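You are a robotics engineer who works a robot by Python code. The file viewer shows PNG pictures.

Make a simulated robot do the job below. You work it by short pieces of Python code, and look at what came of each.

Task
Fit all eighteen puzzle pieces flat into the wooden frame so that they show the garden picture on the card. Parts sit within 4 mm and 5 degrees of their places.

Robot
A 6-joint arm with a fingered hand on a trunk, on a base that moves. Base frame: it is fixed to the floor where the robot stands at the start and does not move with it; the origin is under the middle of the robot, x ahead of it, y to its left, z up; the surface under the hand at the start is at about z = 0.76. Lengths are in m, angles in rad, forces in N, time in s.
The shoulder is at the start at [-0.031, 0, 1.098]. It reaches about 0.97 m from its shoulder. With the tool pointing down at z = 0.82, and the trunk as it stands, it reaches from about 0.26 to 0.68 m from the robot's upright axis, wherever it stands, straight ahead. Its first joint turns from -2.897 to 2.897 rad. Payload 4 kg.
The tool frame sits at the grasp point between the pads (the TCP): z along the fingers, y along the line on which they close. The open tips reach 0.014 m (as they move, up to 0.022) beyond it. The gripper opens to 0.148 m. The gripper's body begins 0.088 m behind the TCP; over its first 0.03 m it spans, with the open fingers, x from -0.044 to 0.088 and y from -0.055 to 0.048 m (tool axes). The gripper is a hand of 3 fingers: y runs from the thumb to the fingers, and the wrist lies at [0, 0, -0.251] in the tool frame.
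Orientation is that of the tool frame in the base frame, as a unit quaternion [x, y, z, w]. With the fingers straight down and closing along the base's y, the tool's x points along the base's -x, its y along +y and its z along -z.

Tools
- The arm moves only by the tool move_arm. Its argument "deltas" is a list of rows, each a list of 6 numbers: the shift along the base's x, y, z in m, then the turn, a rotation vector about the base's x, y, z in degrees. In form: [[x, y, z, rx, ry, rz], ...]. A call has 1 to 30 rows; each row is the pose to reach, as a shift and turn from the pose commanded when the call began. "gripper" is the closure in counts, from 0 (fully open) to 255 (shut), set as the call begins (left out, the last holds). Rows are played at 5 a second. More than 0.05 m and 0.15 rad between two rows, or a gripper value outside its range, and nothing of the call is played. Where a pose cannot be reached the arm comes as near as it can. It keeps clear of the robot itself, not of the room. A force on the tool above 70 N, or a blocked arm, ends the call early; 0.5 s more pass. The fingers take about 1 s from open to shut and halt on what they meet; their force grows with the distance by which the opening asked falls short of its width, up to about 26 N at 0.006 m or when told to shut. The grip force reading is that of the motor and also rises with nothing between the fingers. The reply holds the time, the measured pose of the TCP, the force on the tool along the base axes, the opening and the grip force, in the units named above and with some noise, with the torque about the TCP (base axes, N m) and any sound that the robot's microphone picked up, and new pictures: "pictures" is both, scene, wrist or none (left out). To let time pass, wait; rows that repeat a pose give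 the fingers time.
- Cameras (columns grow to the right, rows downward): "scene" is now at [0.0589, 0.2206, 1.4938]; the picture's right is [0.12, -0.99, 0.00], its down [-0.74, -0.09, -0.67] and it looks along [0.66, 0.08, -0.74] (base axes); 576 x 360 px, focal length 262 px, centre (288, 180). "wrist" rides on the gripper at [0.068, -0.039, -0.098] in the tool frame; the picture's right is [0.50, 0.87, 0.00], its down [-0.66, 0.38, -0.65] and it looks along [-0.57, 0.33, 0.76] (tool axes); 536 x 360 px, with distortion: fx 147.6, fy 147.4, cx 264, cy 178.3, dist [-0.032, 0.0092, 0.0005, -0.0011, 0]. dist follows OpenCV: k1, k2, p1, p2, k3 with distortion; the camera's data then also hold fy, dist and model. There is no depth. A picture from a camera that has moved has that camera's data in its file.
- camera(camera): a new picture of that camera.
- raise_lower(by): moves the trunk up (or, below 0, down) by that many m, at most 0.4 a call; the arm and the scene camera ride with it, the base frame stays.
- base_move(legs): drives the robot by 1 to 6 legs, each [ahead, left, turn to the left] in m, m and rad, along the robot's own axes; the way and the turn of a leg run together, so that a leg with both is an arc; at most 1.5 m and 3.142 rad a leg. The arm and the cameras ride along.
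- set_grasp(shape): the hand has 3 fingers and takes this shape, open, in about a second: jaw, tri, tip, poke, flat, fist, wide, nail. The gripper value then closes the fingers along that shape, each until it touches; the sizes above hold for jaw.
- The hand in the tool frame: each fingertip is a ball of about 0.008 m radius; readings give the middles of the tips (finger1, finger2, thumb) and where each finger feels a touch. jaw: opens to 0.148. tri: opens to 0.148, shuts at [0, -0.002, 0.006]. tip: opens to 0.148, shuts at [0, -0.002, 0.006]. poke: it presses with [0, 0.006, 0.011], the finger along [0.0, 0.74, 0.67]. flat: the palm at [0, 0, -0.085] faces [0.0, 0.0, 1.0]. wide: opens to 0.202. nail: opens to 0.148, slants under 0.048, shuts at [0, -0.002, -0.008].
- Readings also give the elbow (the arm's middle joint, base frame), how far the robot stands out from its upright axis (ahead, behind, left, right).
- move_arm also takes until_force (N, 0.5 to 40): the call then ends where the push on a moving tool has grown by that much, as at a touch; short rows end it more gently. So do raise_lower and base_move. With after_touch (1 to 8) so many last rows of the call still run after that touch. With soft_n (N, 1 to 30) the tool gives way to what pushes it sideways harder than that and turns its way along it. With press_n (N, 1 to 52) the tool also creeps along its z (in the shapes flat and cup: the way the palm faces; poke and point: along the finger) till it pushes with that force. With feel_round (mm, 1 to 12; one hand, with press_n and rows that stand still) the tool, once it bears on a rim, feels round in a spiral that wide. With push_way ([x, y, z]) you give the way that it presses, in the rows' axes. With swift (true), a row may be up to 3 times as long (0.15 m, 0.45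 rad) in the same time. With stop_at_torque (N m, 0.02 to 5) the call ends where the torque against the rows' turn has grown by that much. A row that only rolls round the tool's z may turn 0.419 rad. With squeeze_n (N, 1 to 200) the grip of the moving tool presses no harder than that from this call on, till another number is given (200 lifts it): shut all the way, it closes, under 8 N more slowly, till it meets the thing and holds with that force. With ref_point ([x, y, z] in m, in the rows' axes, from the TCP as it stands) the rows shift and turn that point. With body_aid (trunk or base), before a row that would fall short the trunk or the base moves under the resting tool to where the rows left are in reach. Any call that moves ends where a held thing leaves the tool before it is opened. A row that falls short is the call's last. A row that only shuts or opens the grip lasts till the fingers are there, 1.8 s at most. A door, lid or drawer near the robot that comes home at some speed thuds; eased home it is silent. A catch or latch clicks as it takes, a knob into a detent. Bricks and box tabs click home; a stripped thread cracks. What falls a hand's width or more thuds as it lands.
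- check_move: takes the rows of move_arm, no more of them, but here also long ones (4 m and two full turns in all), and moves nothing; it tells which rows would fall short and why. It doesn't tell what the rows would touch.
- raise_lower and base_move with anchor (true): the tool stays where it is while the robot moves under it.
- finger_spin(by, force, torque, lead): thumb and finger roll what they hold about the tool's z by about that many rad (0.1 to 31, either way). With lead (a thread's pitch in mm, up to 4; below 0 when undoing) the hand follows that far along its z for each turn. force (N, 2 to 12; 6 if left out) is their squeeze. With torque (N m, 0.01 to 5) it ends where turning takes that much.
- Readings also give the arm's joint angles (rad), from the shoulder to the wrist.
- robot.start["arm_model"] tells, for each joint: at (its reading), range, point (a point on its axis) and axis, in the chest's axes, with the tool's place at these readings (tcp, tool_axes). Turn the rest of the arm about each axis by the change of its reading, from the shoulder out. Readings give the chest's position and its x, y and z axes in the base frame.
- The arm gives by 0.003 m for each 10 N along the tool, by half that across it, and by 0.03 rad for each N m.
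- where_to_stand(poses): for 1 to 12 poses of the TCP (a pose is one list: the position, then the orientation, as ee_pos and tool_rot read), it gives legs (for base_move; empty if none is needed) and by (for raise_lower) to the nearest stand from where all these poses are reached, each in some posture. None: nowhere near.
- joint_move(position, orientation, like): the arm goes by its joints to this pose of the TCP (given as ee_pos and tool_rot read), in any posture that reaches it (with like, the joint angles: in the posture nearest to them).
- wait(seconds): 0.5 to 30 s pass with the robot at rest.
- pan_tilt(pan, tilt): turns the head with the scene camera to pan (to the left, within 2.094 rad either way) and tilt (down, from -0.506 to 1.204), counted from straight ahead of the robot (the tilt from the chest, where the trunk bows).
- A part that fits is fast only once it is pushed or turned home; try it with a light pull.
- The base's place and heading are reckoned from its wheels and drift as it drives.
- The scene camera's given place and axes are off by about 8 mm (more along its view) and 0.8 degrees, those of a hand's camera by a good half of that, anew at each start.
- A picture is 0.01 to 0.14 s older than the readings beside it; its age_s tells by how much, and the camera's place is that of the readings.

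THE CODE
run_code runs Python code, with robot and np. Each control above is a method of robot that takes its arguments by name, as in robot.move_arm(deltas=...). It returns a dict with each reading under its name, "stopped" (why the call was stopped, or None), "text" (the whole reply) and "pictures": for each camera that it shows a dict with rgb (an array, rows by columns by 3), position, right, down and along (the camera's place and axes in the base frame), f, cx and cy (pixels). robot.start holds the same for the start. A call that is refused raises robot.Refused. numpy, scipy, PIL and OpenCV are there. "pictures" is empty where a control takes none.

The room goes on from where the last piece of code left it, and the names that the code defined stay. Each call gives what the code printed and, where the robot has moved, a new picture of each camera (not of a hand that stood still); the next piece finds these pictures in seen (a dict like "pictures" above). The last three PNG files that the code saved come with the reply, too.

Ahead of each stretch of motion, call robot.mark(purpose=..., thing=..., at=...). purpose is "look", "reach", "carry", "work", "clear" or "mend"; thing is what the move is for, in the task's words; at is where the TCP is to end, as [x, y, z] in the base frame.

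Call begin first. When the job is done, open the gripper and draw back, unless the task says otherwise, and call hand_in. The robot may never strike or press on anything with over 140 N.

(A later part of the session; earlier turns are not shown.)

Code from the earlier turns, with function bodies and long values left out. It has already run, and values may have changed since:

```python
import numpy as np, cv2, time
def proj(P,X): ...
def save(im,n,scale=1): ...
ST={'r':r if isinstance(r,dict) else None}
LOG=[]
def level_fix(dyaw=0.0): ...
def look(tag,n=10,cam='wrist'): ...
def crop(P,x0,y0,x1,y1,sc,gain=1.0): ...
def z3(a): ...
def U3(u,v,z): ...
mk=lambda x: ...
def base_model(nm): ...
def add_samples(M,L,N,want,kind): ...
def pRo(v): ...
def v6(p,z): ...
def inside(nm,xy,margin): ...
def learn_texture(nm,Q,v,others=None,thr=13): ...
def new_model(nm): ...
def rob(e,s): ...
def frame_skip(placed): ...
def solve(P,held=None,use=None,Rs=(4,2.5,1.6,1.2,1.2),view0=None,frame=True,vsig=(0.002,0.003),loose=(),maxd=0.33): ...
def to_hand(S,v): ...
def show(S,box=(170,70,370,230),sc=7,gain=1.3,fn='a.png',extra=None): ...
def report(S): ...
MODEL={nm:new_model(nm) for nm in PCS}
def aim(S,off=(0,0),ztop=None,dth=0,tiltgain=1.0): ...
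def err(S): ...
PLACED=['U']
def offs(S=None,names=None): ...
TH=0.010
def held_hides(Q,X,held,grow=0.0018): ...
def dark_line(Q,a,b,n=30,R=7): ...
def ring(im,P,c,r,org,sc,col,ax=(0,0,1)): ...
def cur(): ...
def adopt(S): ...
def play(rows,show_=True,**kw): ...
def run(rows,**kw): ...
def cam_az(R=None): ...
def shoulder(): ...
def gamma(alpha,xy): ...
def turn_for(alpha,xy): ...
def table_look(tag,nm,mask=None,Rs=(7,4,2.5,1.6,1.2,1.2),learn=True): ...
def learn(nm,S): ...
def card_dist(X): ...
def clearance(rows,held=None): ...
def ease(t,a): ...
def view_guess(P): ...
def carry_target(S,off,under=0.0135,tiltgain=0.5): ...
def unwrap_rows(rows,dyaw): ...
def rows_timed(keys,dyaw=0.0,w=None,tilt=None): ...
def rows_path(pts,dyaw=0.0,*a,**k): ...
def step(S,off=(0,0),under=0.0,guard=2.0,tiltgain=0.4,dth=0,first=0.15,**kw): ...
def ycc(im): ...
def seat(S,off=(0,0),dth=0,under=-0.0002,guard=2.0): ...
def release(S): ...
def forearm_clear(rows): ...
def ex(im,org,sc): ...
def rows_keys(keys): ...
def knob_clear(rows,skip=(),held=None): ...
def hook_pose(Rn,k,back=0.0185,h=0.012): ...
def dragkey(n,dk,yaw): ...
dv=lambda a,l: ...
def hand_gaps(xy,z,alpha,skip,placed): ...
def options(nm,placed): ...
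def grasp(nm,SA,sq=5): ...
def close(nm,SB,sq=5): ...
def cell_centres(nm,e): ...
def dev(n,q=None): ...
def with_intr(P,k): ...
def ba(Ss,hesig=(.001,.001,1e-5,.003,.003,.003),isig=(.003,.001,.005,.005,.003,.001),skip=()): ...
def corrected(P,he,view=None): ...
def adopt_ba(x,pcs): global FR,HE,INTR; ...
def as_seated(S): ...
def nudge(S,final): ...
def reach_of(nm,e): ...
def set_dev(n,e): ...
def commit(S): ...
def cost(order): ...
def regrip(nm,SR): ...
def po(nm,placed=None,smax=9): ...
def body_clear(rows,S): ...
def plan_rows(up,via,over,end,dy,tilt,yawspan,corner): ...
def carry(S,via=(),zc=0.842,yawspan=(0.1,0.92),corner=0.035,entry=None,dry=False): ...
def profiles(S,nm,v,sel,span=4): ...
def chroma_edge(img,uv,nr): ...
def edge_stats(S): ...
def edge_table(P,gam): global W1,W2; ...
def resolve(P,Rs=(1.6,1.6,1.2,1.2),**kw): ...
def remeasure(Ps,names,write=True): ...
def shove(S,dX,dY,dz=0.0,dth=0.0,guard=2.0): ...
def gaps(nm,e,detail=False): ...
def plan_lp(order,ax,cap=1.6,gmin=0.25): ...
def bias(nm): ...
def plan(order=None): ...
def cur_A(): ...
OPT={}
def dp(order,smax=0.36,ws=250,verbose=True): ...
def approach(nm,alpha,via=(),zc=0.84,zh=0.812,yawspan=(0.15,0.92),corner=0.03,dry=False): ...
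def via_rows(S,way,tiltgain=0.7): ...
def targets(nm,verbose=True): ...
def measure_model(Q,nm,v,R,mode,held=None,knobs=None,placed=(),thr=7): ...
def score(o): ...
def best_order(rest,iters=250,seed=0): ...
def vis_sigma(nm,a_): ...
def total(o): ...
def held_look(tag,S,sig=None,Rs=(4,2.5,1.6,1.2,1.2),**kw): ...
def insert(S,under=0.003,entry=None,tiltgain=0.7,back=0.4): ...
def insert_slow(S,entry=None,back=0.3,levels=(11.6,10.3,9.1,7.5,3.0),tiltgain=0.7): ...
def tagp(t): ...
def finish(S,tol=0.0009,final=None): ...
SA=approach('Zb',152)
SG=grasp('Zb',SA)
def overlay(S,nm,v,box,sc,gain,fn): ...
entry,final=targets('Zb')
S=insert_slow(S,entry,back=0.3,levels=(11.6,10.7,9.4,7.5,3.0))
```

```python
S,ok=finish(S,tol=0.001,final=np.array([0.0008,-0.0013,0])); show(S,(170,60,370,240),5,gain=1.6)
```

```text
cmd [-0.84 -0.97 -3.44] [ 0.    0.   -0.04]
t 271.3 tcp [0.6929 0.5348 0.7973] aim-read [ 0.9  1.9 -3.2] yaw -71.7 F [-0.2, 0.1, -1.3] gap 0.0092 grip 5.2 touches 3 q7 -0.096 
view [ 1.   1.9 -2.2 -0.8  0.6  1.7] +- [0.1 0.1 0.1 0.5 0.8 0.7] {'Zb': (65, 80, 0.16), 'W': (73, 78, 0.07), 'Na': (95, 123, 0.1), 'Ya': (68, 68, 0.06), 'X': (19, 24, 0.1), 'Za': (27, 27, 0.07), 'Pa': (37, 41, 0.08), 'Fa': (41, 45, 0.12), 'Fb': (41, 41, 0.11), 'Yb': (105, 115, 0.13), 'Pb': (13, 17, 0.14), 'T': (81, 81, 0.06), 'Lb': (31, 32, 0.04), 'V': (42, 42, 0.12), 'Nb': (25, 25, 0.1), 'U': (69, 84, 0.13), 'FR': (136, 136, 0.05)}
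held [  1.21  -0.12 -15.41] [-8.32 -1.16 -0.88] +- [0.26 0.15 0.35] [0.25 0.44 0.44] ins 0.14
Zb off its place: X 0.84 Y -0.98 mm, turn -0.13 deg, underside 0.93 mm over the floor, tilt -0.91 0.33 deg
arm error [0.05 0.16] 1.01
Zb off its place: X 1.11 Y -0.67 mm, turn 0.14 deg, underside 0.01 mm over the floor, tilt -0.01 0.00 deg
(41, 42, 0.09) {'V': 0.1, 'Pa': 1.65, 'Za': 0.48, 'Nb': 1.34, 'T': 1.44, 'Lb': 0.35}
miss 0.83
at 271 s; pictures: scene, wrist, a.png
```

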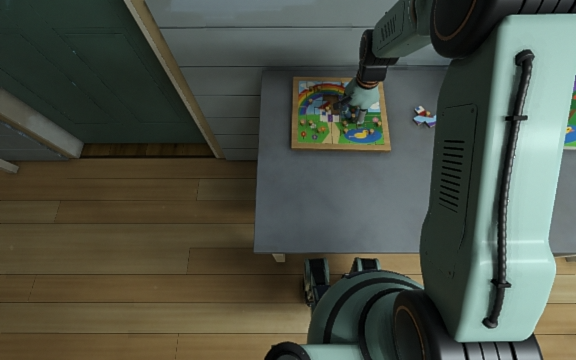

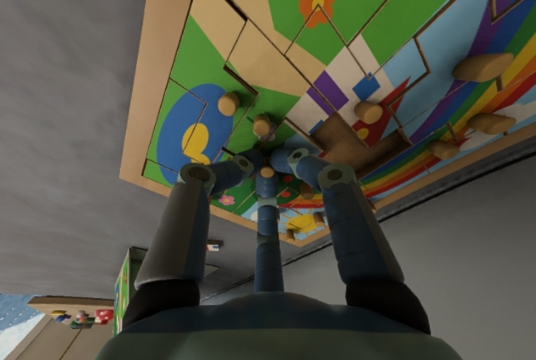

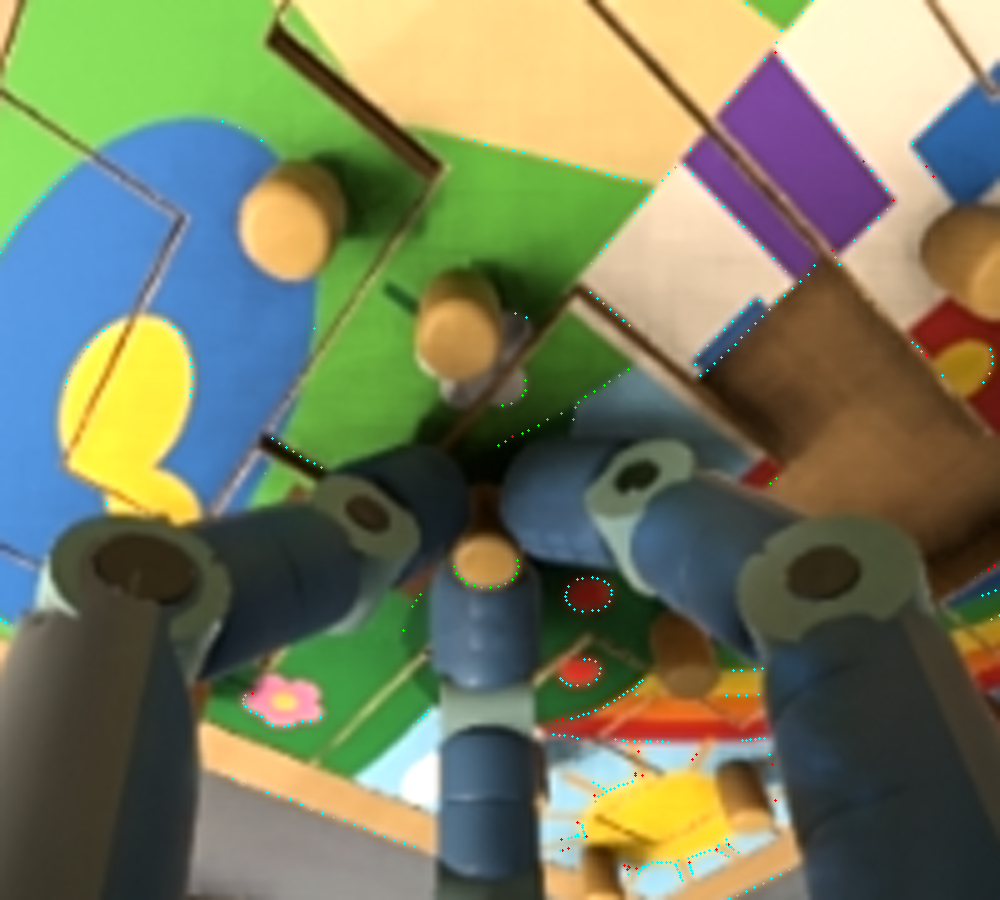

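```python
S=release(S); print({n:(dev(n)*[1e3,1e3,57.3]).round(2).tolist() for n in PLACED}); print(cur_A()); OPT.clear()
plan(); po('Fb',smax=0.38); rows=approach('Fb',130,dry=True); print(robot.check_move(deltas=rows)['text'])
```

```text
t 272.6 tcp [0.6926 0.5349 0.7974] aim-read [ 1.3  1.8 -2.3] yaw -71.7 F [0.7, 0.0, 0.5] gap 0.0246 grip 0.1 touches 0 q7 -0.096 ['mean force: [0.24, 0.09, 0.0]']
view [ 1.   1.9 -2.2 -0.7  0.6  1.8] +- [0.1 0.1 0.1 0.5 0.8 0.7] {'W': (73, 79, 0.07), 'Na': (73, 91, 0.08), 'Ya': (53, 53, 0.05), 'X': (27, 41, 0.12), 'Za': (40, 40, 0.1), 'Pa': (34, 36, 0.09), 'Fa': (43, 46, 0.11), 'Fb': (51, 54, 0.13), 'Yb': (106, 118, 0.13), 'Pb': (13, 17, 0.16), 'T': (73, 73, 0.06), 'Zb': (32, 35, 0.09), 'Lb': (16, 16, 0.06), 'V': (41, 41, 0.12), 'Nb': (25, 25, 0.09), 'U': (64, 78, 0.11), 'FR': (132, 132, 0.04)}
  U X 1.00 Y -0.05 turn 0.22 ((64, 78, 0.11), array([0.22, 0.21, 0.28]))
  X X 0.53 Y -0.54 turn 0.24 ((27, 41, 0.12), array([0.31, 0.36, 0.33]))
  Pb X -0.53 Y -0.55 turn -0.52 ((13, 17, 0.16), array([0.23, 0.17, 0.38]))
  V X 0.59 Y -1.01 turn -0.32 ((41, 41, 0.12), array([0.18, 0.34, 0.27]))
  Ya X -0.08 Y 0.53 turn 0.36 ((53, 53, 0.05), array([0.25, 0.44, 0.3 ]))
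  Pa X 0.71 Y 0.24 turn 0.03 ((34, 36, 0.09), array([0.21, 0.23, 0.33]))
  Na X 0.82 Y 0.82 turn -0.25 ((73, 91, 0.08), array([0.16, 0.26, 0.22]))
  Za X 0.59 Y -0.33 turn 0.05 ((40, 40, 0.1), array([0.18, 0.18, 0.29]))
  Nb X 1.14 Y -0.90 turn -0.43 ((25, 25, 0.09), array([0.21, 0.17, 0.21]))
  W X 0.40 Y 0.80 turn -0.01 ((73, 79, 0.07), array([0.17, 0.18, 0.24]))
  Fa X -0.70 Y 1.12 turn 0.26 ((43, 46, 0.11), array([0.32, 0.21, 0.27]))
  Yb X -0.55 Y -1.10 turn -0.37 ((106, 118, 0.13), array([0.13, 0.15, 0.09]))
  T X -0.55 Y -1.20 turn -0.64 ((73, 73, 0.06), array([0.13, 0.15, 0.16]))
  Lb X 0.48 Y 0.40 turn 0.11 ((16, 16, 0.06), array([0.26, 0.26, 0.39]))
  Zb X 0.10 Y -1.66 turn -0.06 ((32, 35, 0.09), array([0.15, 0.22, 0.23]))
{'U': [0.98, 0.0, 0.19], 'X': [0.5, -0.55, 0.33], 'Pb': [-0.6, -0.55, -0.5], 'V': [0.4, -0.99, -0.21], 'I': [-1.0, -0.05, 0.1], 'Ya': [-0.13, 0.53, 0.36], 'La': [-0.5, -0.55, -0.2], 'Pa': [0.57, 0.08, -0.01], 'Na': [1.0, 0.92, -0.22], 'Za': [0.65, -0.3, -0.07], 'Nb': [1.07, -0.94, -0.35], 'W': [0.2, 0.72, -0.08], 'Fa': [-0.73, 1.09, 0.3], 'Yb': [-0.54, -1.1, -0.39], 'T': [-0.59, -1.22, -0.58], 'Lb': [0.49, 0.37, 0.09], 'Zb': [0.46, -1.3, 0.01]}
138.4375236910666
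cost -9.38
Fb  final -0.00 -0.00 room 1.13 1.40
{'al': -150.0, 'A1': 210.0, 'A2': -0.966, 'sig': 0.265, 'knob': 0.005, 'wall': 0.051}
{'al': -145.0, 'A1': 215.0, 'A2': 4.034, 'sig': 0.268, 'knob': 0.008, 'wall': 0.05}
{'al': -140.0, 'A1': 220.0, 'A2': 9.034, 'sig': 0.32, 'knob': 0.01, 'wall': 0.049}
{'al': -135.0, 'A1': 225.0, 'A2': 14.034, 'sig': 0.303, 'knob': 0.012, 'wall': 0.049}
{'al': -130.0, 'A1': 230.0, 'A2': 19.034, 'sig': 0.314, 'knob': 0.015, 'wall': 0.049}
{'al': -125.0, 'A1': 235.0, 'A2': 24.034, 'sig': 0.352, 'knob': 0.017, 'wall': 0.051}
{'al': -30.0, 'A1': -30.0, 'A2': 119.034, 'sig': 0.325, 'knob': 0.005, 'wall': 0.098}
{'al': -25.0, 'A1': -25.0, 'A2': 124.034, 'sig': 0.311, 'knob': 0.008, 'wall': 0.098}
{'al': -20.0, 'A1': -20.0, 'A2': 129.034, 'sig': 0.298, 'knob': 0.01, 'wall': 0.098}
{'al': -15.0, 'A1': -15.0, 'A2': 134.034, 'sig': 0.303, 'knob': 0.012, 'wall': 0.098}
{'al': -10.0, 'A1': -10.0, 'A2': 139.034, 'sig': 0.302, 'knob': 0.015, 'wall': 0.097}
{'al': -5.0, 'A1': -5.0, 'A2': 144.034, 'sig': 0.307, 'knob': 0.017, 'wall': 0.094}
{'al': 0.0, 'A1': 0.0, 'A2': 149.034, 'sig': 0.348, 'knob': 0.016, 'wall': 0.092}
{'al': 110.0, 'A1': 110.0, 'A2': 259.034, 'sig': 0.371, 'knob': 0.015, 'wall': 0.098}
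{'al': 115.0, 'A1': 115.0, 'A2': 264.034, 'sig': 0.36, 'knob': 0.017, 'wall': 0.098}
{'al': 120.0, 'A1': 120.0, 'A2': 269.034, 'sig': 0.373, 'knob': 0.016, 'wall': 0.098}
{'al': 130.0, 'A1': 130.0, 'A2': 279.034, 'sig': 0.334, 'knob': 0.011, 'wall': 0.094}
{'al': 135.0, 'A1': 135.0, 'A2': 284.034, 'sig': 0.33, 'knob': 0.009, 'wall': 0.092}
{'al': 140.0, 'A1': 140.0, 'A2': 289.034, 'sig': 0.335, 'knob': 0.006, 'wall': 0.089}
rows 9 turn -8 wall 0.140 card 0.051 forearm 0.118 knobs 0.0047
every row is in reach
fingertips at the last pose, as now bent (base frame): [[0.764, 0.328, 0.807], [0.769, 0.292, 0.807], [0.735, 0.305, 0.807]]
at 273 s; pictures: scene, wrist
```

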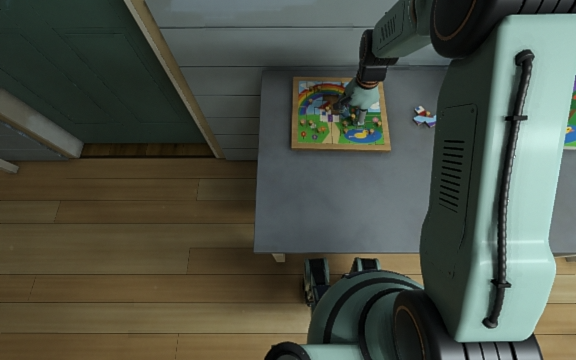

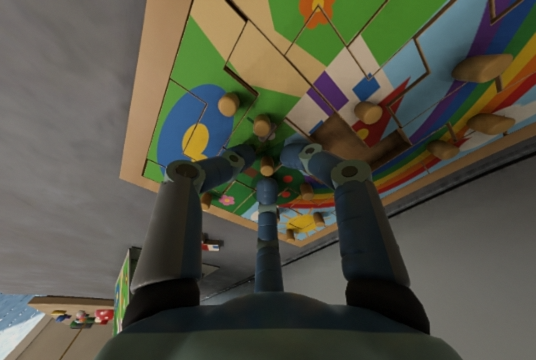

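```python
set_dev('Zb',[0.2,-1.55,-0.05]); set_dev('W',[0.3,0.76,-0.05]); set_dev('Na',[0.92,0.87,-0.22])
try: SA=approach('Fb',132)
except AssertionError as e: print('check',e); SA=LOG[-1]['S']
show(SA,(150,20,400,240),4)
```

```text
rows 9 turn -6 wall 0.140 card 0.051 forearm 0.118 knobs 0.0051
t 274.7 tcp [0.7563 0.3073 0.8134] aim-read [ 0.1  1.5 -1.4] yaw -77.9 F [-0.1, -0.5, 0.1] gap 0.0244 grip 0.1 touches 0 q7 -0.45 
view [ 0.1  1.  -0.6 -1.2 -1.1 -0.7] +- [0.7 0.4 0.3 2.2 2.4 1.3] {'Fb': (97, 114, 0.14), 'U': (23, 26, 0.16), 'FR': (43, 43, 0.06)}
Fb at [0.7575 0.3078] 131.2 knob in tool [-1.   1.1 42. ]
at 275 s; pictures: scene, wrist, a.png
```

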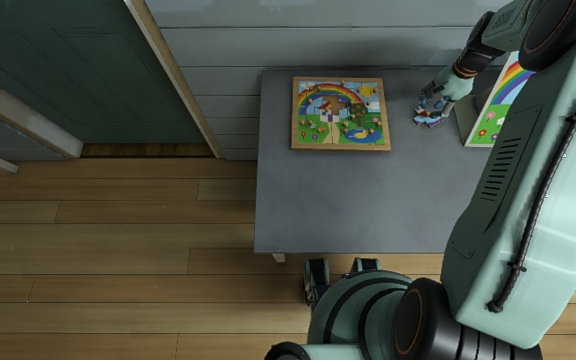

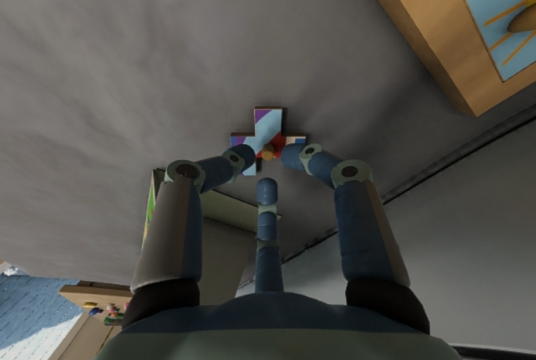

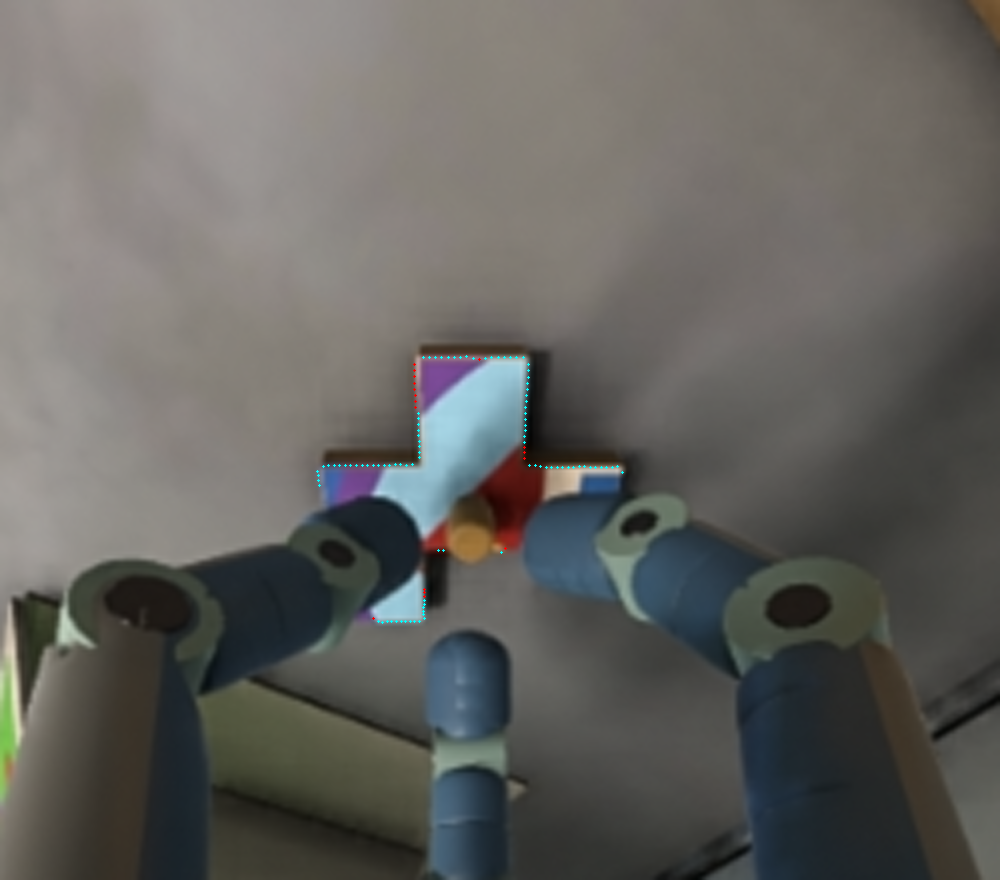

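```python
SG=grasp('Fb',SA); show(SG,(150,20,400,240),4,fn='b.png'); rows=carry(SG,dry=True); w,c=clearance(rows,SG)
assert c.min()>0.035
S=carry(SG); show(S,(150,20,400,240),4)
```

```text
t 275.7 tcp [0.7591 0.3078 0.7869] aim-read [-1.3 -0.3 -0.2] yaw -78.0 F [-0.3, -0.4, -0.5] gap 0.0244 grip 0.0 touches 0 q7 -0.44 
view [-0.3  0.3 -1.1 -1.8  0.3  0.1] +- [0.9 0.4 0.3 2.6 2.5 1.5] {'Fb': (83, 97, 0.13), 'FR': (32, 32, 0.08)}
Fb at [0.7572 0.308 ] 131.1 knob in tool [ 0.3 -1.6 14.9]
learned 28 4
t 277.1 tcp [0.759  0.3078 0.7871] aim-read [-0.2  0.3 -1.4] yaw -78.0 F [-0.2, 0.3, -0.4] gap 0.0047 grip 5.3 touches 3 q7 -0.44 ['mean force: [-0.12, -0.15, 0.17]']
view [-0.2  0.4 -1.3 -1.7  0.7  0.3] +- [0.4 0.2 0.3 1.  0.9 0.7] {'Fb': (103, 109, 0.08), 'FR': (32, 32, 0.08)}
held [  0.64   0.94 -14.99] [-152.33    0.07    0.41] +- [0.15 0.12 0.25] [0.22 0.32 0.23] ins -0.13
Fb entry [ 0.2 -0.5 -0.5] p 0.90 {'Ya': 1.84, 'Na': 1.88, 'Za': 1.15, 'W': 1.05, 'Fa': 1.98, 'Yb': 1.31, 'T': 1.43, 'Zb': 1.15} final [0. 0. 0.] {'Ya': 1.45, 'Na': 1.62, 'Za': 0.71, 'W': 0.71, 'Fa': 1.67, 'Yb': 1.27, 'T': 1.82, 'Zb': 1.21}
rows 24 turn 151 wall 0.093 card 0.051 forearm 0.114 knobs 0.0083 body [88 88 90 92 88 77 64 51 42 41 41 41 41 42 42 42 42 42 42 42 36 25 12  3]
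Fb entry [ 0.2 -0.5 -0.5] p 0.90 {'Ya': 1.84, 'Na': 1.88, 'Za': 1.15, 'W': 1.05, 'Fa': 1.98, 'Yb': 1.31, 'T': 1.43, 'Zb': 1.15} final [0. 0. 0.] {'Ya': 1.45, 'Na': 1.62, 'Za': 0.71, 'W': 0.71, 'Fa': 1.67, 'Yb': 1.27, 'T': 1.82, 'Zb': 1.21}
rows 24 turn 151 wall 0.093 card 0.051 forearm 0.114 knobs 0.0083 body [88 88 90 92 88 77 64 51 42 41 41 41 41 42 42 42 42 42 42 42 36 25 12  3]
t 282.3 tcp [0.736  0.5952 0.807 ] aim-read [1.3 0.6 0.3] yaw 72.2 F [-0.7, -0.5, 0.0] gap 0.0046 grip 4.8 touches 3 q7 -2.513 
view [ 0.5  0.2 -0.2 -3.6 -0.2  1.3] +- [0.2 0.2 0.1 0.7 0.9 0.9] {'Fb': (91, 109, 0.14), 'I': (27, 30, 0.12), 'W': (56, 65, 0.1), 'Na': (39, 39, 0.05), 'Ya': (44, 44, 0.05), 'X': (55, 68, 0.18), 'Za': (94, 101, 0.12), 'Pa': (40, 42, 0.11), 'Fa': (40, 40, 0.09), 'T': (32, 34, 0.05), 'Zb': (34, 41, 0.15), 'V': (41, 42, 0.05), 'Nb': (22, 22, 0.11), 'FR': (128, 128, 0.04)}
held [  0.15   1.29 -15.01] [-151.01   -0.65    0.82] +- [0.21 0.15 0.37] [0.29 0.46 0.31] ins -0.02
Fb off its place: X 0.78 Y -1.83 mm, turn 1.01 deg, underside 12.89 mm over the floor, tilt -0.92 -0.68 deg
arm error [ 0.26 -0.83] -0.59
  X X 0.67 Y -0.33 turn 0.59 ((55, 68, 0.18), array([0.14, 0.21, 0.13]))
  V X 0.51 Y -0.91 turn -0.11 ((41, 42, 0.05), array([0.19, 0.19, 0.25]))
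  I X -1.25 Y -0.14 turn 0.24 ((27, 30, 0.12), array([0.24, 0.35, 0.36]))
  Ya X -0.07 Y 0.55 turn 0.40 ((44, 44, 0.05), array([0.15, 0.37, 0.27]))
  Pa X 0.67 Y 0.41 turn -0.05 ((40, 42, 0.11), array([0.18, 0.19, 0.23]))
  Na X 1.00 Y 0.84 turn -0.18 ((39, 39, 0.05), array([0.28, 0.43, 0.3 ]))
  Za X 0.70 Y -0.35 turn -0.11 ((94, 101, 0.12), array([0.15, 0.17, 0.1 ]))
  Nb X 1.05 Y -0.89 turn -0.63 ((22, 22, 0.11), array([0.3 , 0.23, 0.28]))
  W X 0.53 Y 0.89 turn -0.02 ((56, 65, 0.1), array([0.29, 0.29, 0.35]))
  Fa X -0.78 Y 1.17 turn 0.32 ((40, 40, 0.09), array([0.43, 0.3 , 0.39]))
  T X -0.71 Y -1.13 turn -0.53 ((32, 34, 0.05), array([0.17, 0.19, 0.3 ]))
  Zb X 0.07 Y -1.74 turn -0.06 ((34, 41, 0.15), array([0.16, 0.22, 0.18]))
gaps now {'Ya': 3.23, 'Na': 3.23, 'Za': 0.61, 'W': 0.81, 'Fa': 1.9, 'Yb': -0.51, 'T': -0.27, 'Zb': -0.33}
at 282 s; pictures: scene, wrist, b.png, a.png
```

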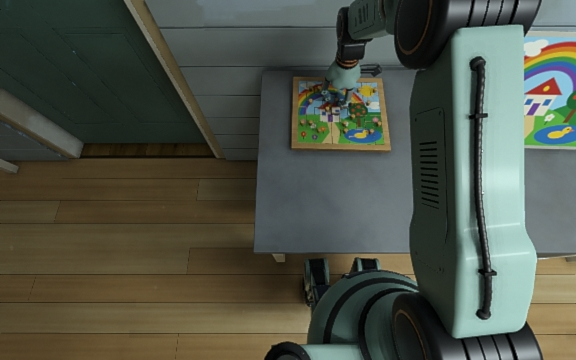

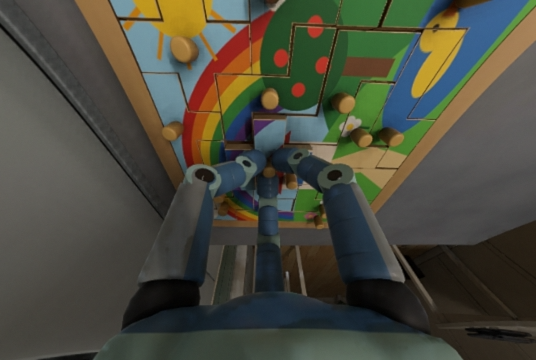

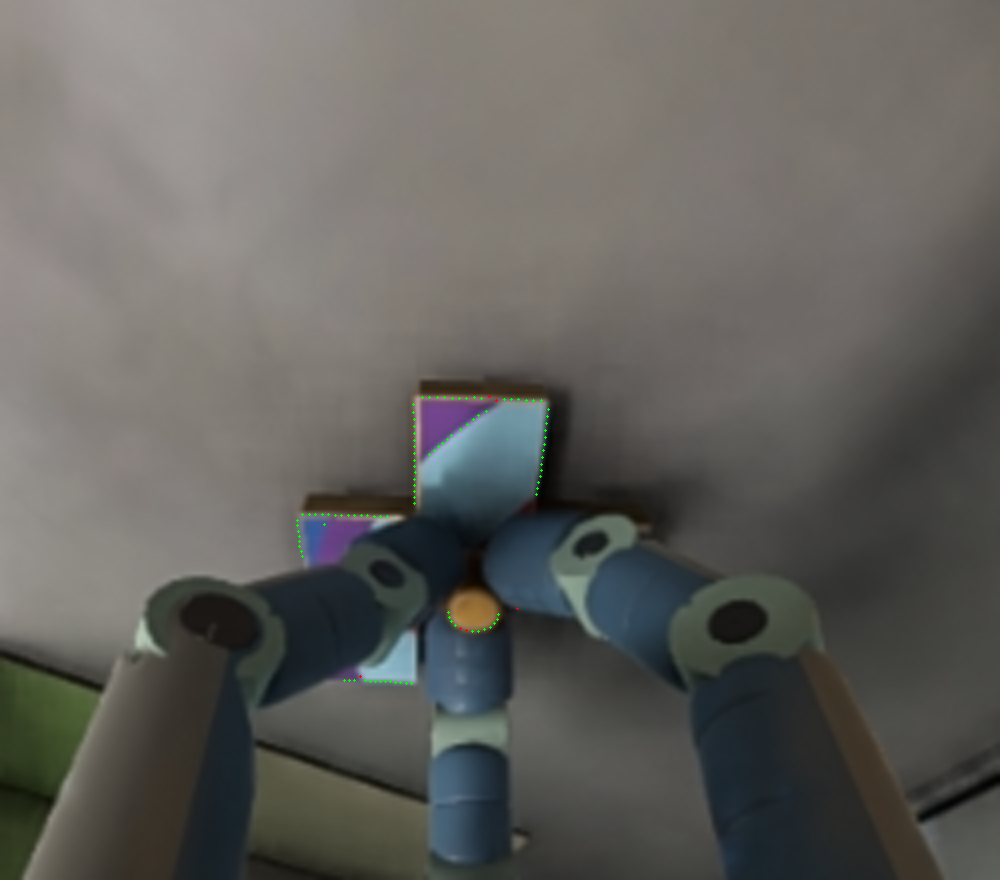

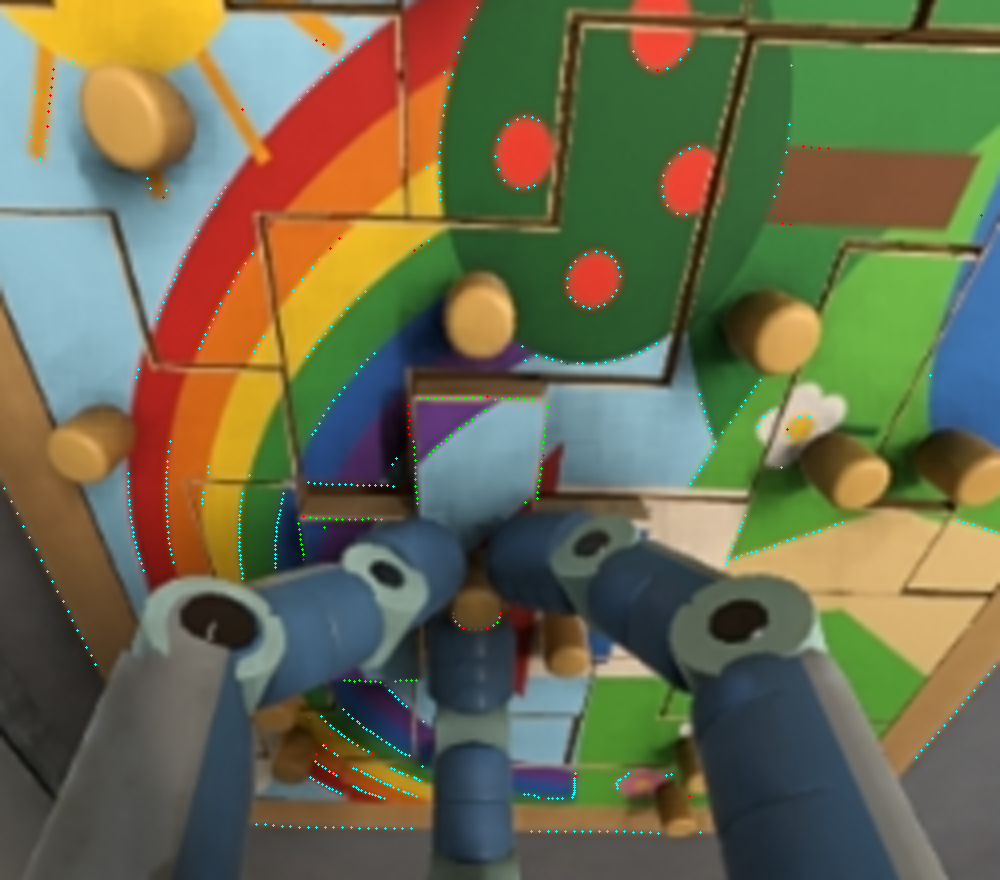

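```python
set_dev('W',[0.38,0.8,-0.04]); entry,final=targets('Fb')
S=insert_slow(S,entry,back=0.3); show(S,(170,60,370,240),5,gain=1.6)
```

```text
Fb entry [ 0.2 -0.5 -0.6] p 0.88 {'Ya': 1.82, 'Na': 1.81, 'Za': 1.14, 'W': 0.98, 'Fa': 2.0, 'Yb': 1.24, 'T': 1.41, 'Zb': 1.1} final [0. 0. 0.] {'Ya': 1.46, 'Na': 1.62, 'Za': 0.69, 'W': 0.63, 'Fa': 1.67, 'Yb': 1.27, 'T': 1.8, 'Zb': 1.13}
cmd [ 1.08  0.48 -9.9 ] [ 0.65  0.47 -1.61]
t 283.7 tcp [0.7383 0.5955 0.7982] aim-read [-0.7  0.4 -1.3] yaw 70.9 F [-0.6, 0.1, -0.3] gap 0.0046 grip 5.3 touches 3 q7 -2.513 
view [-0.7  0.3 -1.4  0.4 -1.1 -0.6] +- [0.1 0.2 0.1 0.7 0.9 0.9] {'Fb': (89, 107, 0.12), 'I': (21, 31, 0.16), 'W': (59, 67, 0.08), 'Na': (28, 30, 0.05), 'Ya': (36, 36, 0.09), 'X': (50, 67, 0.13), 'Za': (94, 104, 0.14), 'Pa': (40, 42, 0.12), 'Fa': (34, 34, 0.08), 'Pb': (9, 9, 0.08), 'T': (28, 29, 0.05), 'Zb': (34, 41, 0.12), 'V': (37, 37, 0.05), 'Nb': (22, 22, 0.12), 'FR': (124, 124, 0.04)}
held [  0.     1.67 -15.25] [-150.21   -0.47    1.03] +- [0.21 0.14 0.34] [0.26 0.4  0.3 ] ins -0.00
Fb off its place: X 0.28 Y -1.25 mm, turn 0.46 deg, underside 2.76 mm over the floor, tilt -0.43 0.42 deg
arm error [0.07 0.02] -0.02
gaps now {'Ya': 2.78, 'Na': 2.77, 'Za': 1.27, 'W': 0.59, 'Fa': 1.77, 'Yb': 0.45, 'T': 0.5, 'Zb': 0.53}
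at 284 s; pictures: scene, wrist, a.png
```

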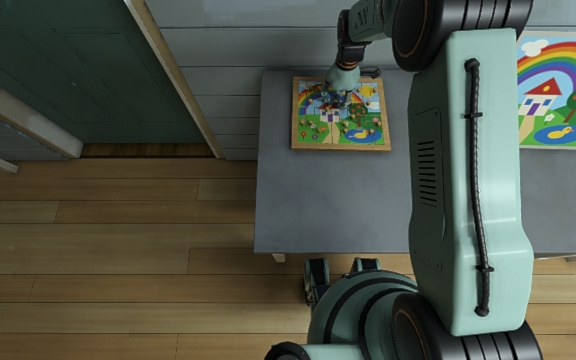

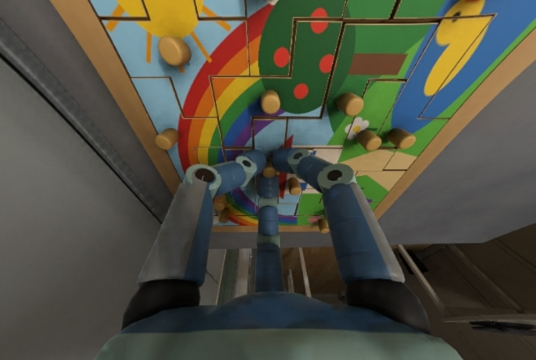

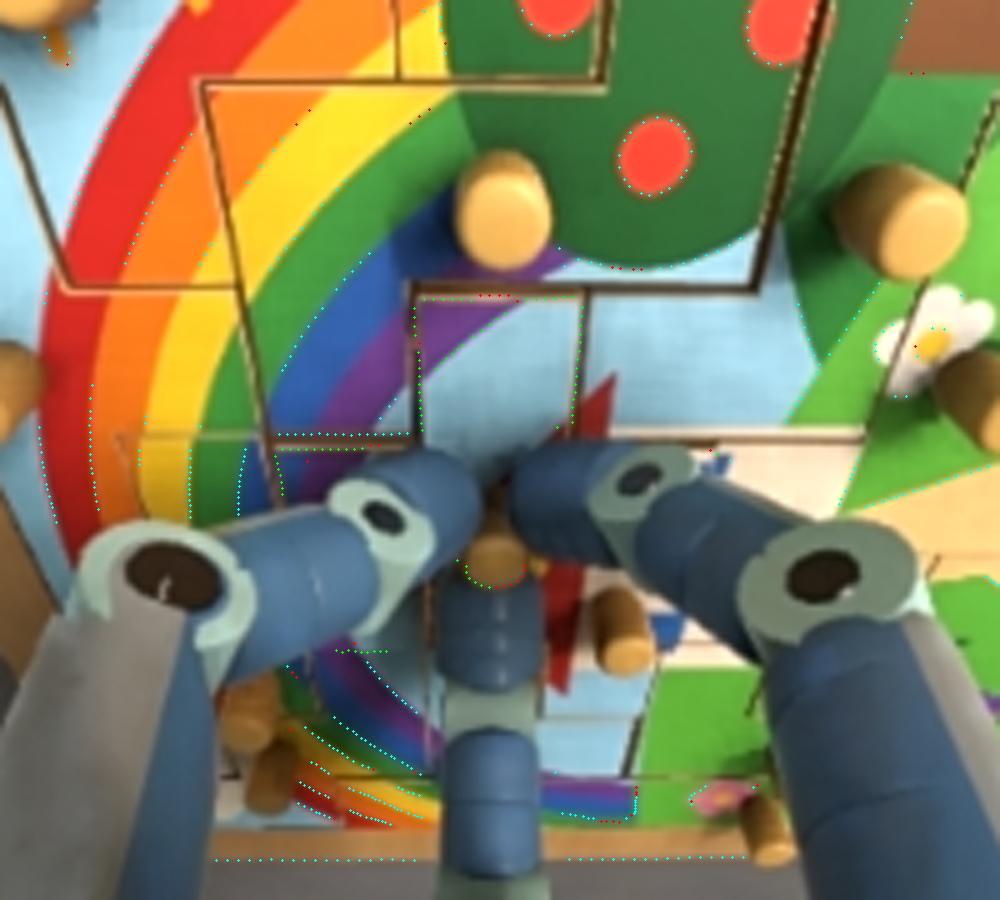

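```python
S,ok=finish(S,tol=0.0025,final=np.array([0.0002,-0.0002,0])); print(ok); show(S,(170,60,370,240),5,gain=1.6)
```

```text
cmd [ 1.01  0.25 -2.86] [ 0.    0.   -0.46]
t 284.5 tcp [0.7388 0.5966 0.7951] aim-read [-0.1 -0.6 -1.2] yaw 70.3 F [-0.1, -0.5, -0.8] gap 0.0046 grip 4.6 touches 3 q7 -2.505 
view [-0.1 -0.7  0.  -1.  -0.2  1.1] +- [0.1 0.2 0.1 0.6 0.9 0.9] {'Fb': (69, 100, 0.17), 'I': (29, 31, 0.08), 'W': (60, 66, 0.07), 'Na': (23, 28, 0.1), 'Ya': (34, 34, 0.08), 'X': (55, 67, 0.16), 'Za': (78, 87, 0.15), 'Pa': (40, 42, 0.16), 'Fa': (32, 33, 0.08), 'Pb': (11, 11, 0.13), 'T': (28, 30, 0.05), 'Zb': (34, 41, 0.15), 'V': (35, 35, 0.06), 'Nb': (22, 22, 0.14), 'FR': (125, 125, 0.04)}
held [  0.05   1.41 -15.45] [-151.14   -0.42    0.74] +- [0.22 0.16 0.32] [0.31 0.51 0.45] ins 0.06
Fb off its place: X 0.37 Y 0.01 mm, turn -0.97 deg, underside 0.90 mm over the floor, tilt -0.12 0.38 deg
arm error [ 0.09 -0.04] 1.21
Fb off its place: X -0.28 Y 0.22 mm, turn -0.71 deg, underside 0.01 mm over the floor, tilt -0.00 0.00 deg
(24, 26, 0.09) {'Ya': 1.08, 'Na': 1.11, 'Za': 0.57, 'W': 0.53, 'Fa': 1.55, 'Yb': 0.69, 'T': 2.16, 'Zb': 1.61}
miss 1.12
True
at 285 s; pictures: scene, wrist, a.png
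```

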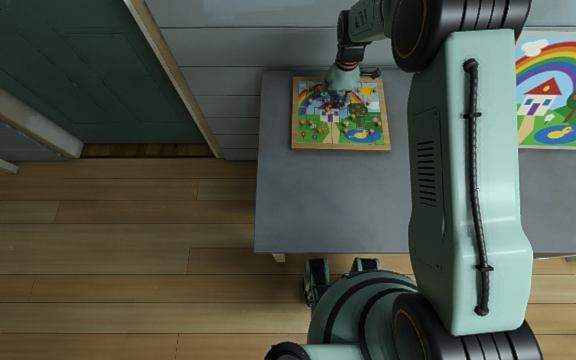

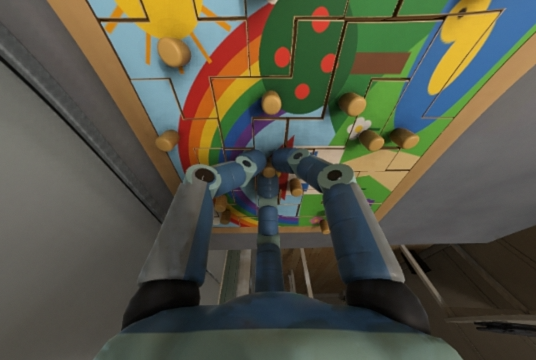

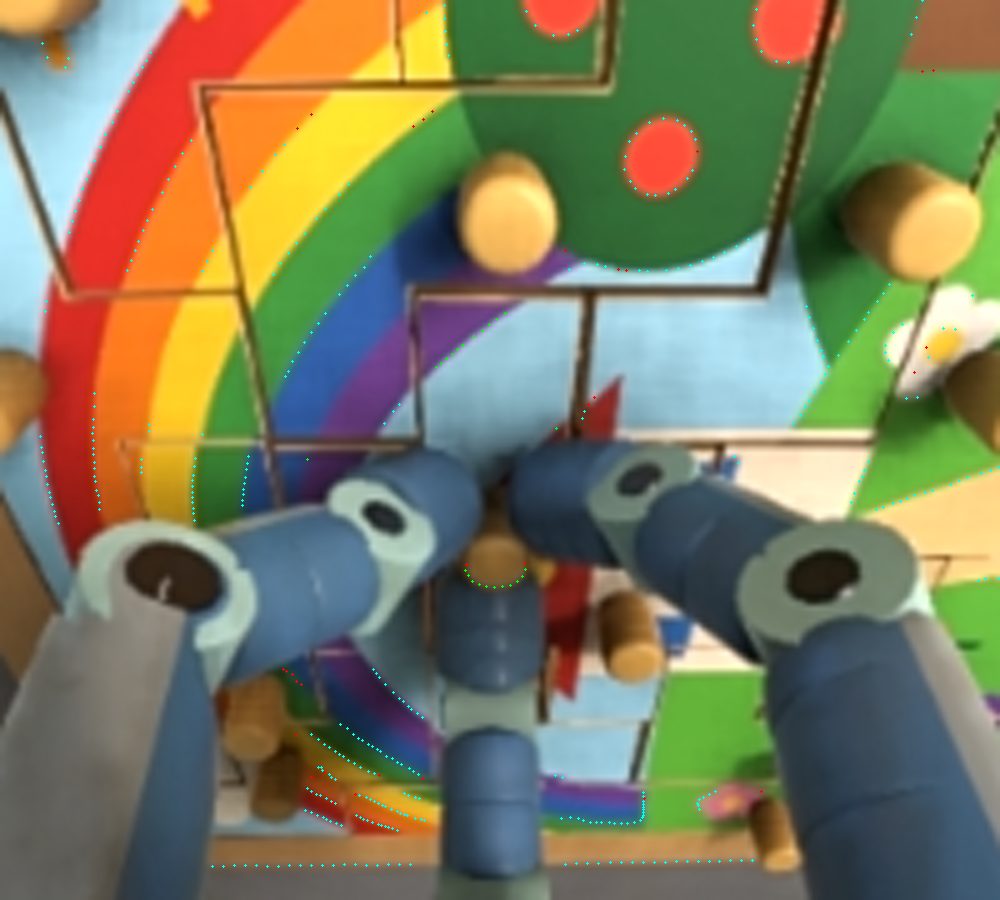

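```python
S=release(S)
p,R=cur(); end=U3(0.30,0.27,0.93); dy=turn_for(np.radians(-125),end)
rows=rows_path([[p[0],p[1],0.875],end],dy,(0.25,1.0),level_fix(dy),vmax=0.04,wmax=0.14,corner=0.03,nmin=8); w,c=clearance(rows)
print(len(rows),np.degrees(dy),w.min(),c.min(),knob_clear(rows).min()); print(np.round(rows,3)); print(robot.check_move(deltas=rows)['text'])
```

```text
t 285.5 tcp [0.7387 0.5966 0.7952] aim-read [-0.  -0.6 -0.1] yaw 70.3 F [0.9, -0.6, 0.0] gap 0.0269 grip 0.1 touches 0 q7 -2.505 ['mean force: [-0.07, 0.04, -0.22]']
view [-0.  -0.6  0.1 -1.  -0.1  1. ] +- [0.1 0.2 0.1 0.7 0.8 1. ] {'I': (30, 32, 0.1), 'W': (64, 68, 0.07), 'Na': (24, 26, 0.13), 'Ya': (23, 23, 0.11), 'X': (50, 67, 0.17), 'Za': (76, 85, 0.14), 'Pa': (39, 42, 0.16), 'Fa': (29, 30, 0.08), 'Fb': (26, 26, 0.05), 'Yb': (15, 17, 0.19), 'T': (13, 15, 0.09), 'Zb': (34, 41, 0.16), 'V': (35, 35, 0.06), 'Nb': (22, 22, 0.15), 'FR': (110, 110, 0.04)}
  X X 0.80 Y -0.39 turn 0.62 ((50, 67, 0.17), array([0.14, 0.22, 0.12]))
  V X 0.57 Y -0.96 turn -0.10 ((35, 35, 0.06), array([0.23, 0.34, 0.3 ]))
  I X -1.31 Y -0.21 turn 0.22 ((30, 32, 0.1), array([0.24, 0.33, 0.35]))
  Ya X -0.14 Y 0.59 turn 0.37 ((23, 23, 0.11), array([0.16, 0.4 , 0.34]))
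  Pa X 0.79 Y 0.29 turn -0.07 ((39, 42, 0.16), array([0.18, 0.19, 0.24]))
  Na X 0.97 Y 0.93 turn -0.14 ((24, 26, 0.13), array([0.22, 0.28, 0.24]))
  Za X 0.82 Y -0.49 turn -0.15 ((76, 85, 0.14), array([0.15, 0.18, 0.11]))
  Nb X 1.20 Y -0.94 turn -0.65 ((22, 22, 0.15), array([0.28, 0.21, 0.27]))
  W X 0.31 Y 0.73 turn 0.01 ((64, 68, 0.07), array([0.24, 0.26, 0.3 ]))
  Fa X -0.79 Y 1.14 turn 0.33 ((29, 30, 0.08), array([0.43, 0.32, 0.39]))
  Yb X -0.61 Y -1.15 turn -0.43 ((15, 17, 0.19), array([0.24, 0.27, 0.39]))
  T X -0.68 Y -1.16 turn -0.51 ((13, 15, 0.09), array([0.22, 0.21, 0.38]))
  Zb X 0.08 Y -1.89 turn -0.15 ((34, 41, 0.16), array([0.16, 0.21, 0.17]))
  Fb X -0.04 Y 0.40 turn -0.56 ((26, 26, 0.05), array([0.18, 0.32, 0.45]))
11 -45.39895970016545 0.09186176684128079 0.20260272307644875 0.004152848967168218
[[  0.      0.      0.007   0.      0.      0.   ]
 [  0.      0.      0.028   0.      0.      0.   ]
 [ -0.001  -0.001   0.061  -0.004   0.001  -0.197]
 [ -0.017  -0.022   0.086  -0.092   0.012  -4.721]
 [ -0.039  -0.051   0.095  -0.215   0.016 -10.975]
 [ -0.062  -0.08    0.103  -0.34    0.007 -17.228]
 [ -0.085  -0.109   0.112  -0.464  -0.015 -23.481]
 [ -0.107  -0.138   0.121  -0.589  -0.052 -29.734]
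 [ -0.127  -0.165   0.128  -0.712  -0.102 -35.987]
 [ -0.14   -0.18    0.133  -0.833  -0.166 -42.24 ]
 [ -0.144  -0.186   0.135  -0.893  -0.204 -45.398]]
every row is in reach
fingertips at the last pose, as now bent (base frame): [[0.573, 0.412, 0.924], [0.607, 0.428, 0.924], [0.604, 0.39, 0.924]]
at 286 s; pictures: scene, wrist
```

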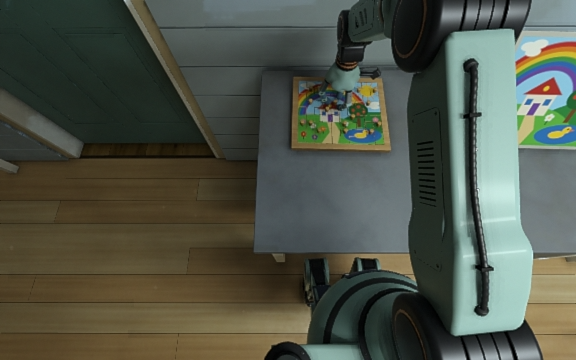

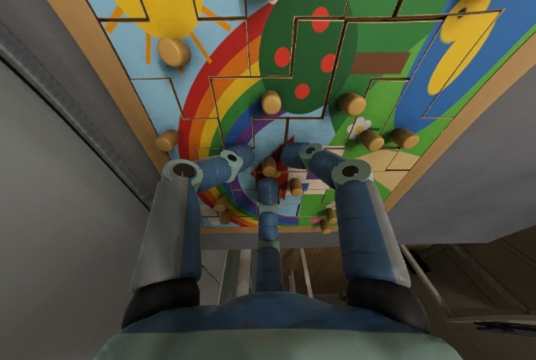

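```python
robot.mark(purpose="clear",thing="finished puzzle",at=[float(x_) for x_ in end])
play([[0,0,0.010,0,0,0],[0,0,0.035,0,0,0],[0,0,0.06,0,0,0]])
p,R=cur(); dy=turn_for(np.radians(-125),end); rows=rows_path([end],dy,(0.0,1.0),level_fix(dy),vmax=0.04,wmax=0.14,nmin=7)
run(rows,gripper=0)
PS=look('endS',cam='scene'); PW=look('endW')
save(crop(PS,280,65,405,160,8,1.1),'b.png'); save(crop(PW,150,60,400,260,4,1.2),'a.png')
```

```text
t 286.5 tcp [0.7386 0.5943 0.8556] aim-read [ 0.   1.7 -0.3] yaw 70.4 F [0.0, 0.4, 0.1] gap 0.0258 grip 0.1 touches 0 q7 -2.505 
t 288.7 tcp [0.5941 0.4081 0.9311] aim-read [ 0.7  2.2 -1.1] yaw 24.7 F [-0.1, 1.2, 0.7] gap 0.1483 grip 0.0 touches 0 q7 -2.075
at 289 s; pictures: scene, wrist, b.png, a.png
```

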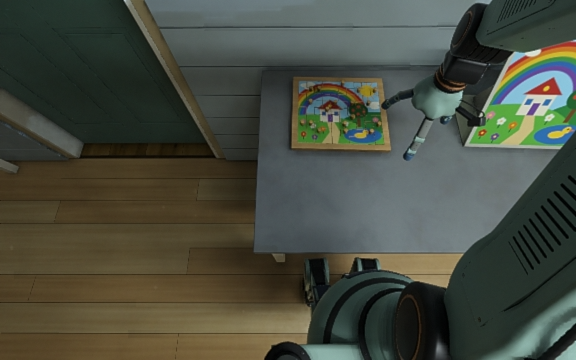

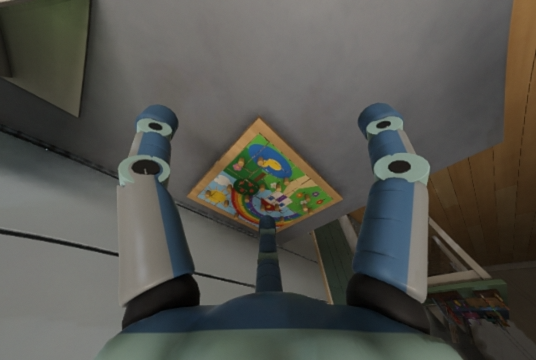

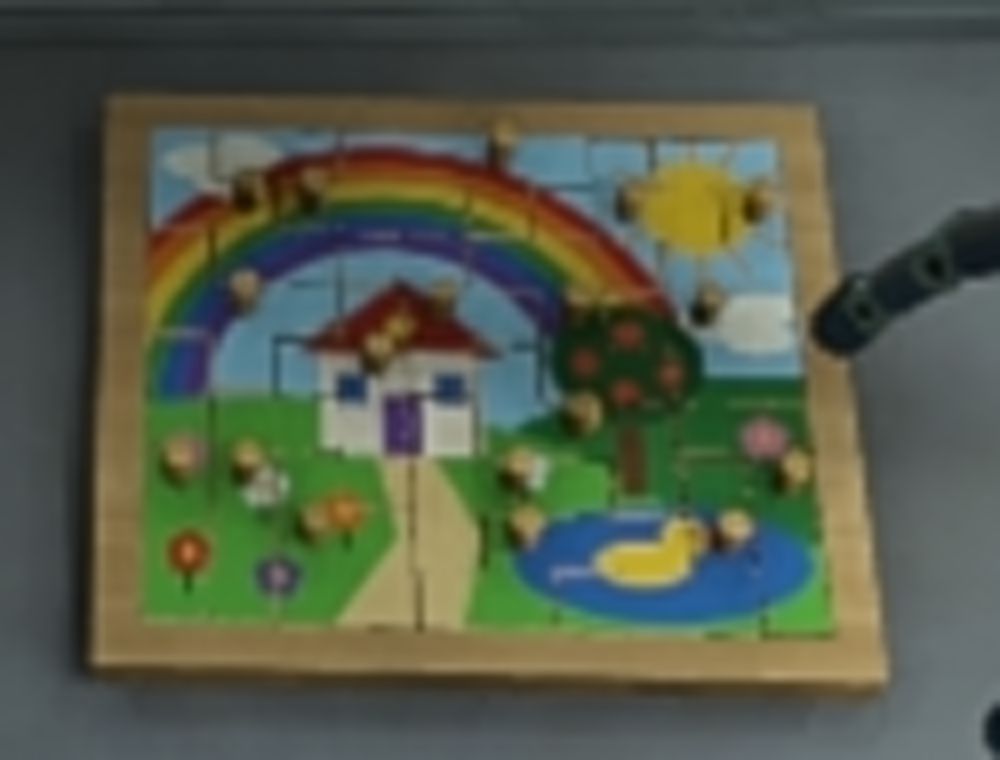

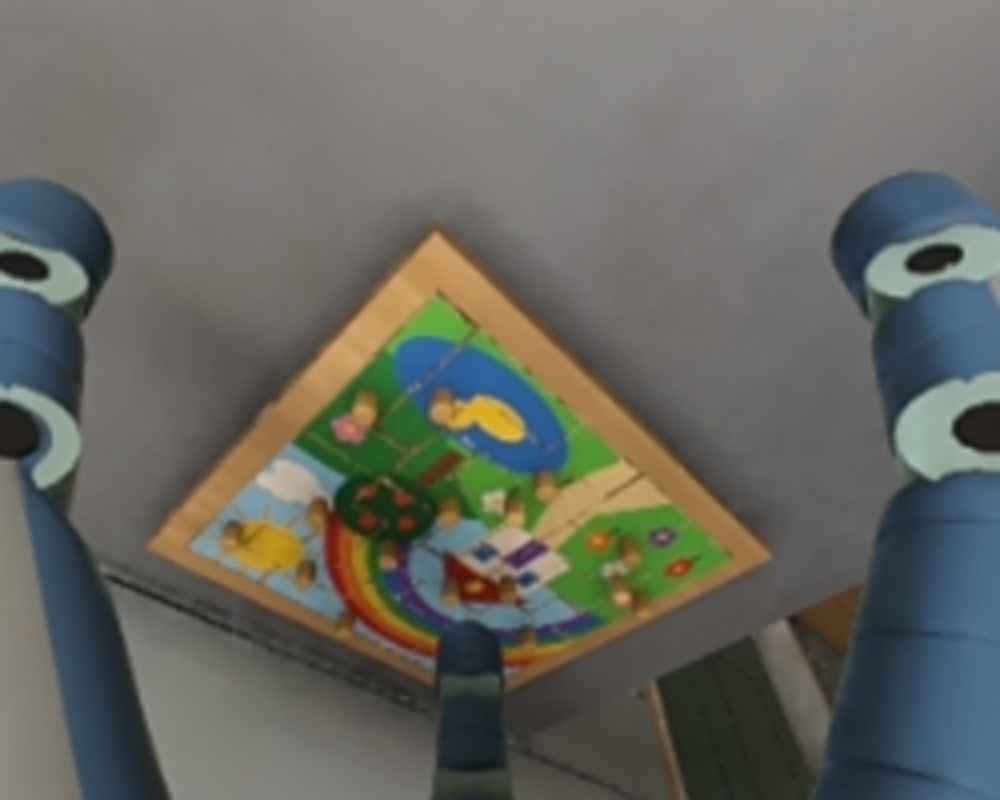

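```python
for n in PLACED:
    d_=dev(n); print('%-3s %.1f mm  %.1f deg'%(n,np.linalg.norm(d_[:2])*1e3,np.degrees(d_[2])))
print(len(PLACED), ST['r']['finger_gap'], ST['r']['ee_pos'])
```

```text
U   1.0 mm  0.2 deg
X   0.9 mm  0.6 deg
Pb  0.8 mm  -0.5 deg
V   1.1 mm  -0.1 deg
I   1.0 mm  0.1 deg
Ya  0.6 mm  0.4 deg
La  0.7 mm  -0.2 deg
Pa  0.8 mm  -0.1 deg
Na  1.3 mm  -0.2 deg
Za  0.9 mm  -0.1 deg
Nb  1.4 mm  -0.4 deg
W   0.9 mm  -0.0 deg
Fa  1.3 mm  0.3 deg
Yb  1.2 mm  -0.4 deg
T   1.4 mm  -0.5 deg
Lb  0.6 mm  0.1 deg
Zb  1.9 mm  -0.1 deg
Fb  0.4 mm  -0.6 deg
18 0.1483 [0.593, 0.4097, 0.9296]
at 289 s; pictures: none, as the robot has not moved
```

Request:
hand_in()

```text
Handed in.
```

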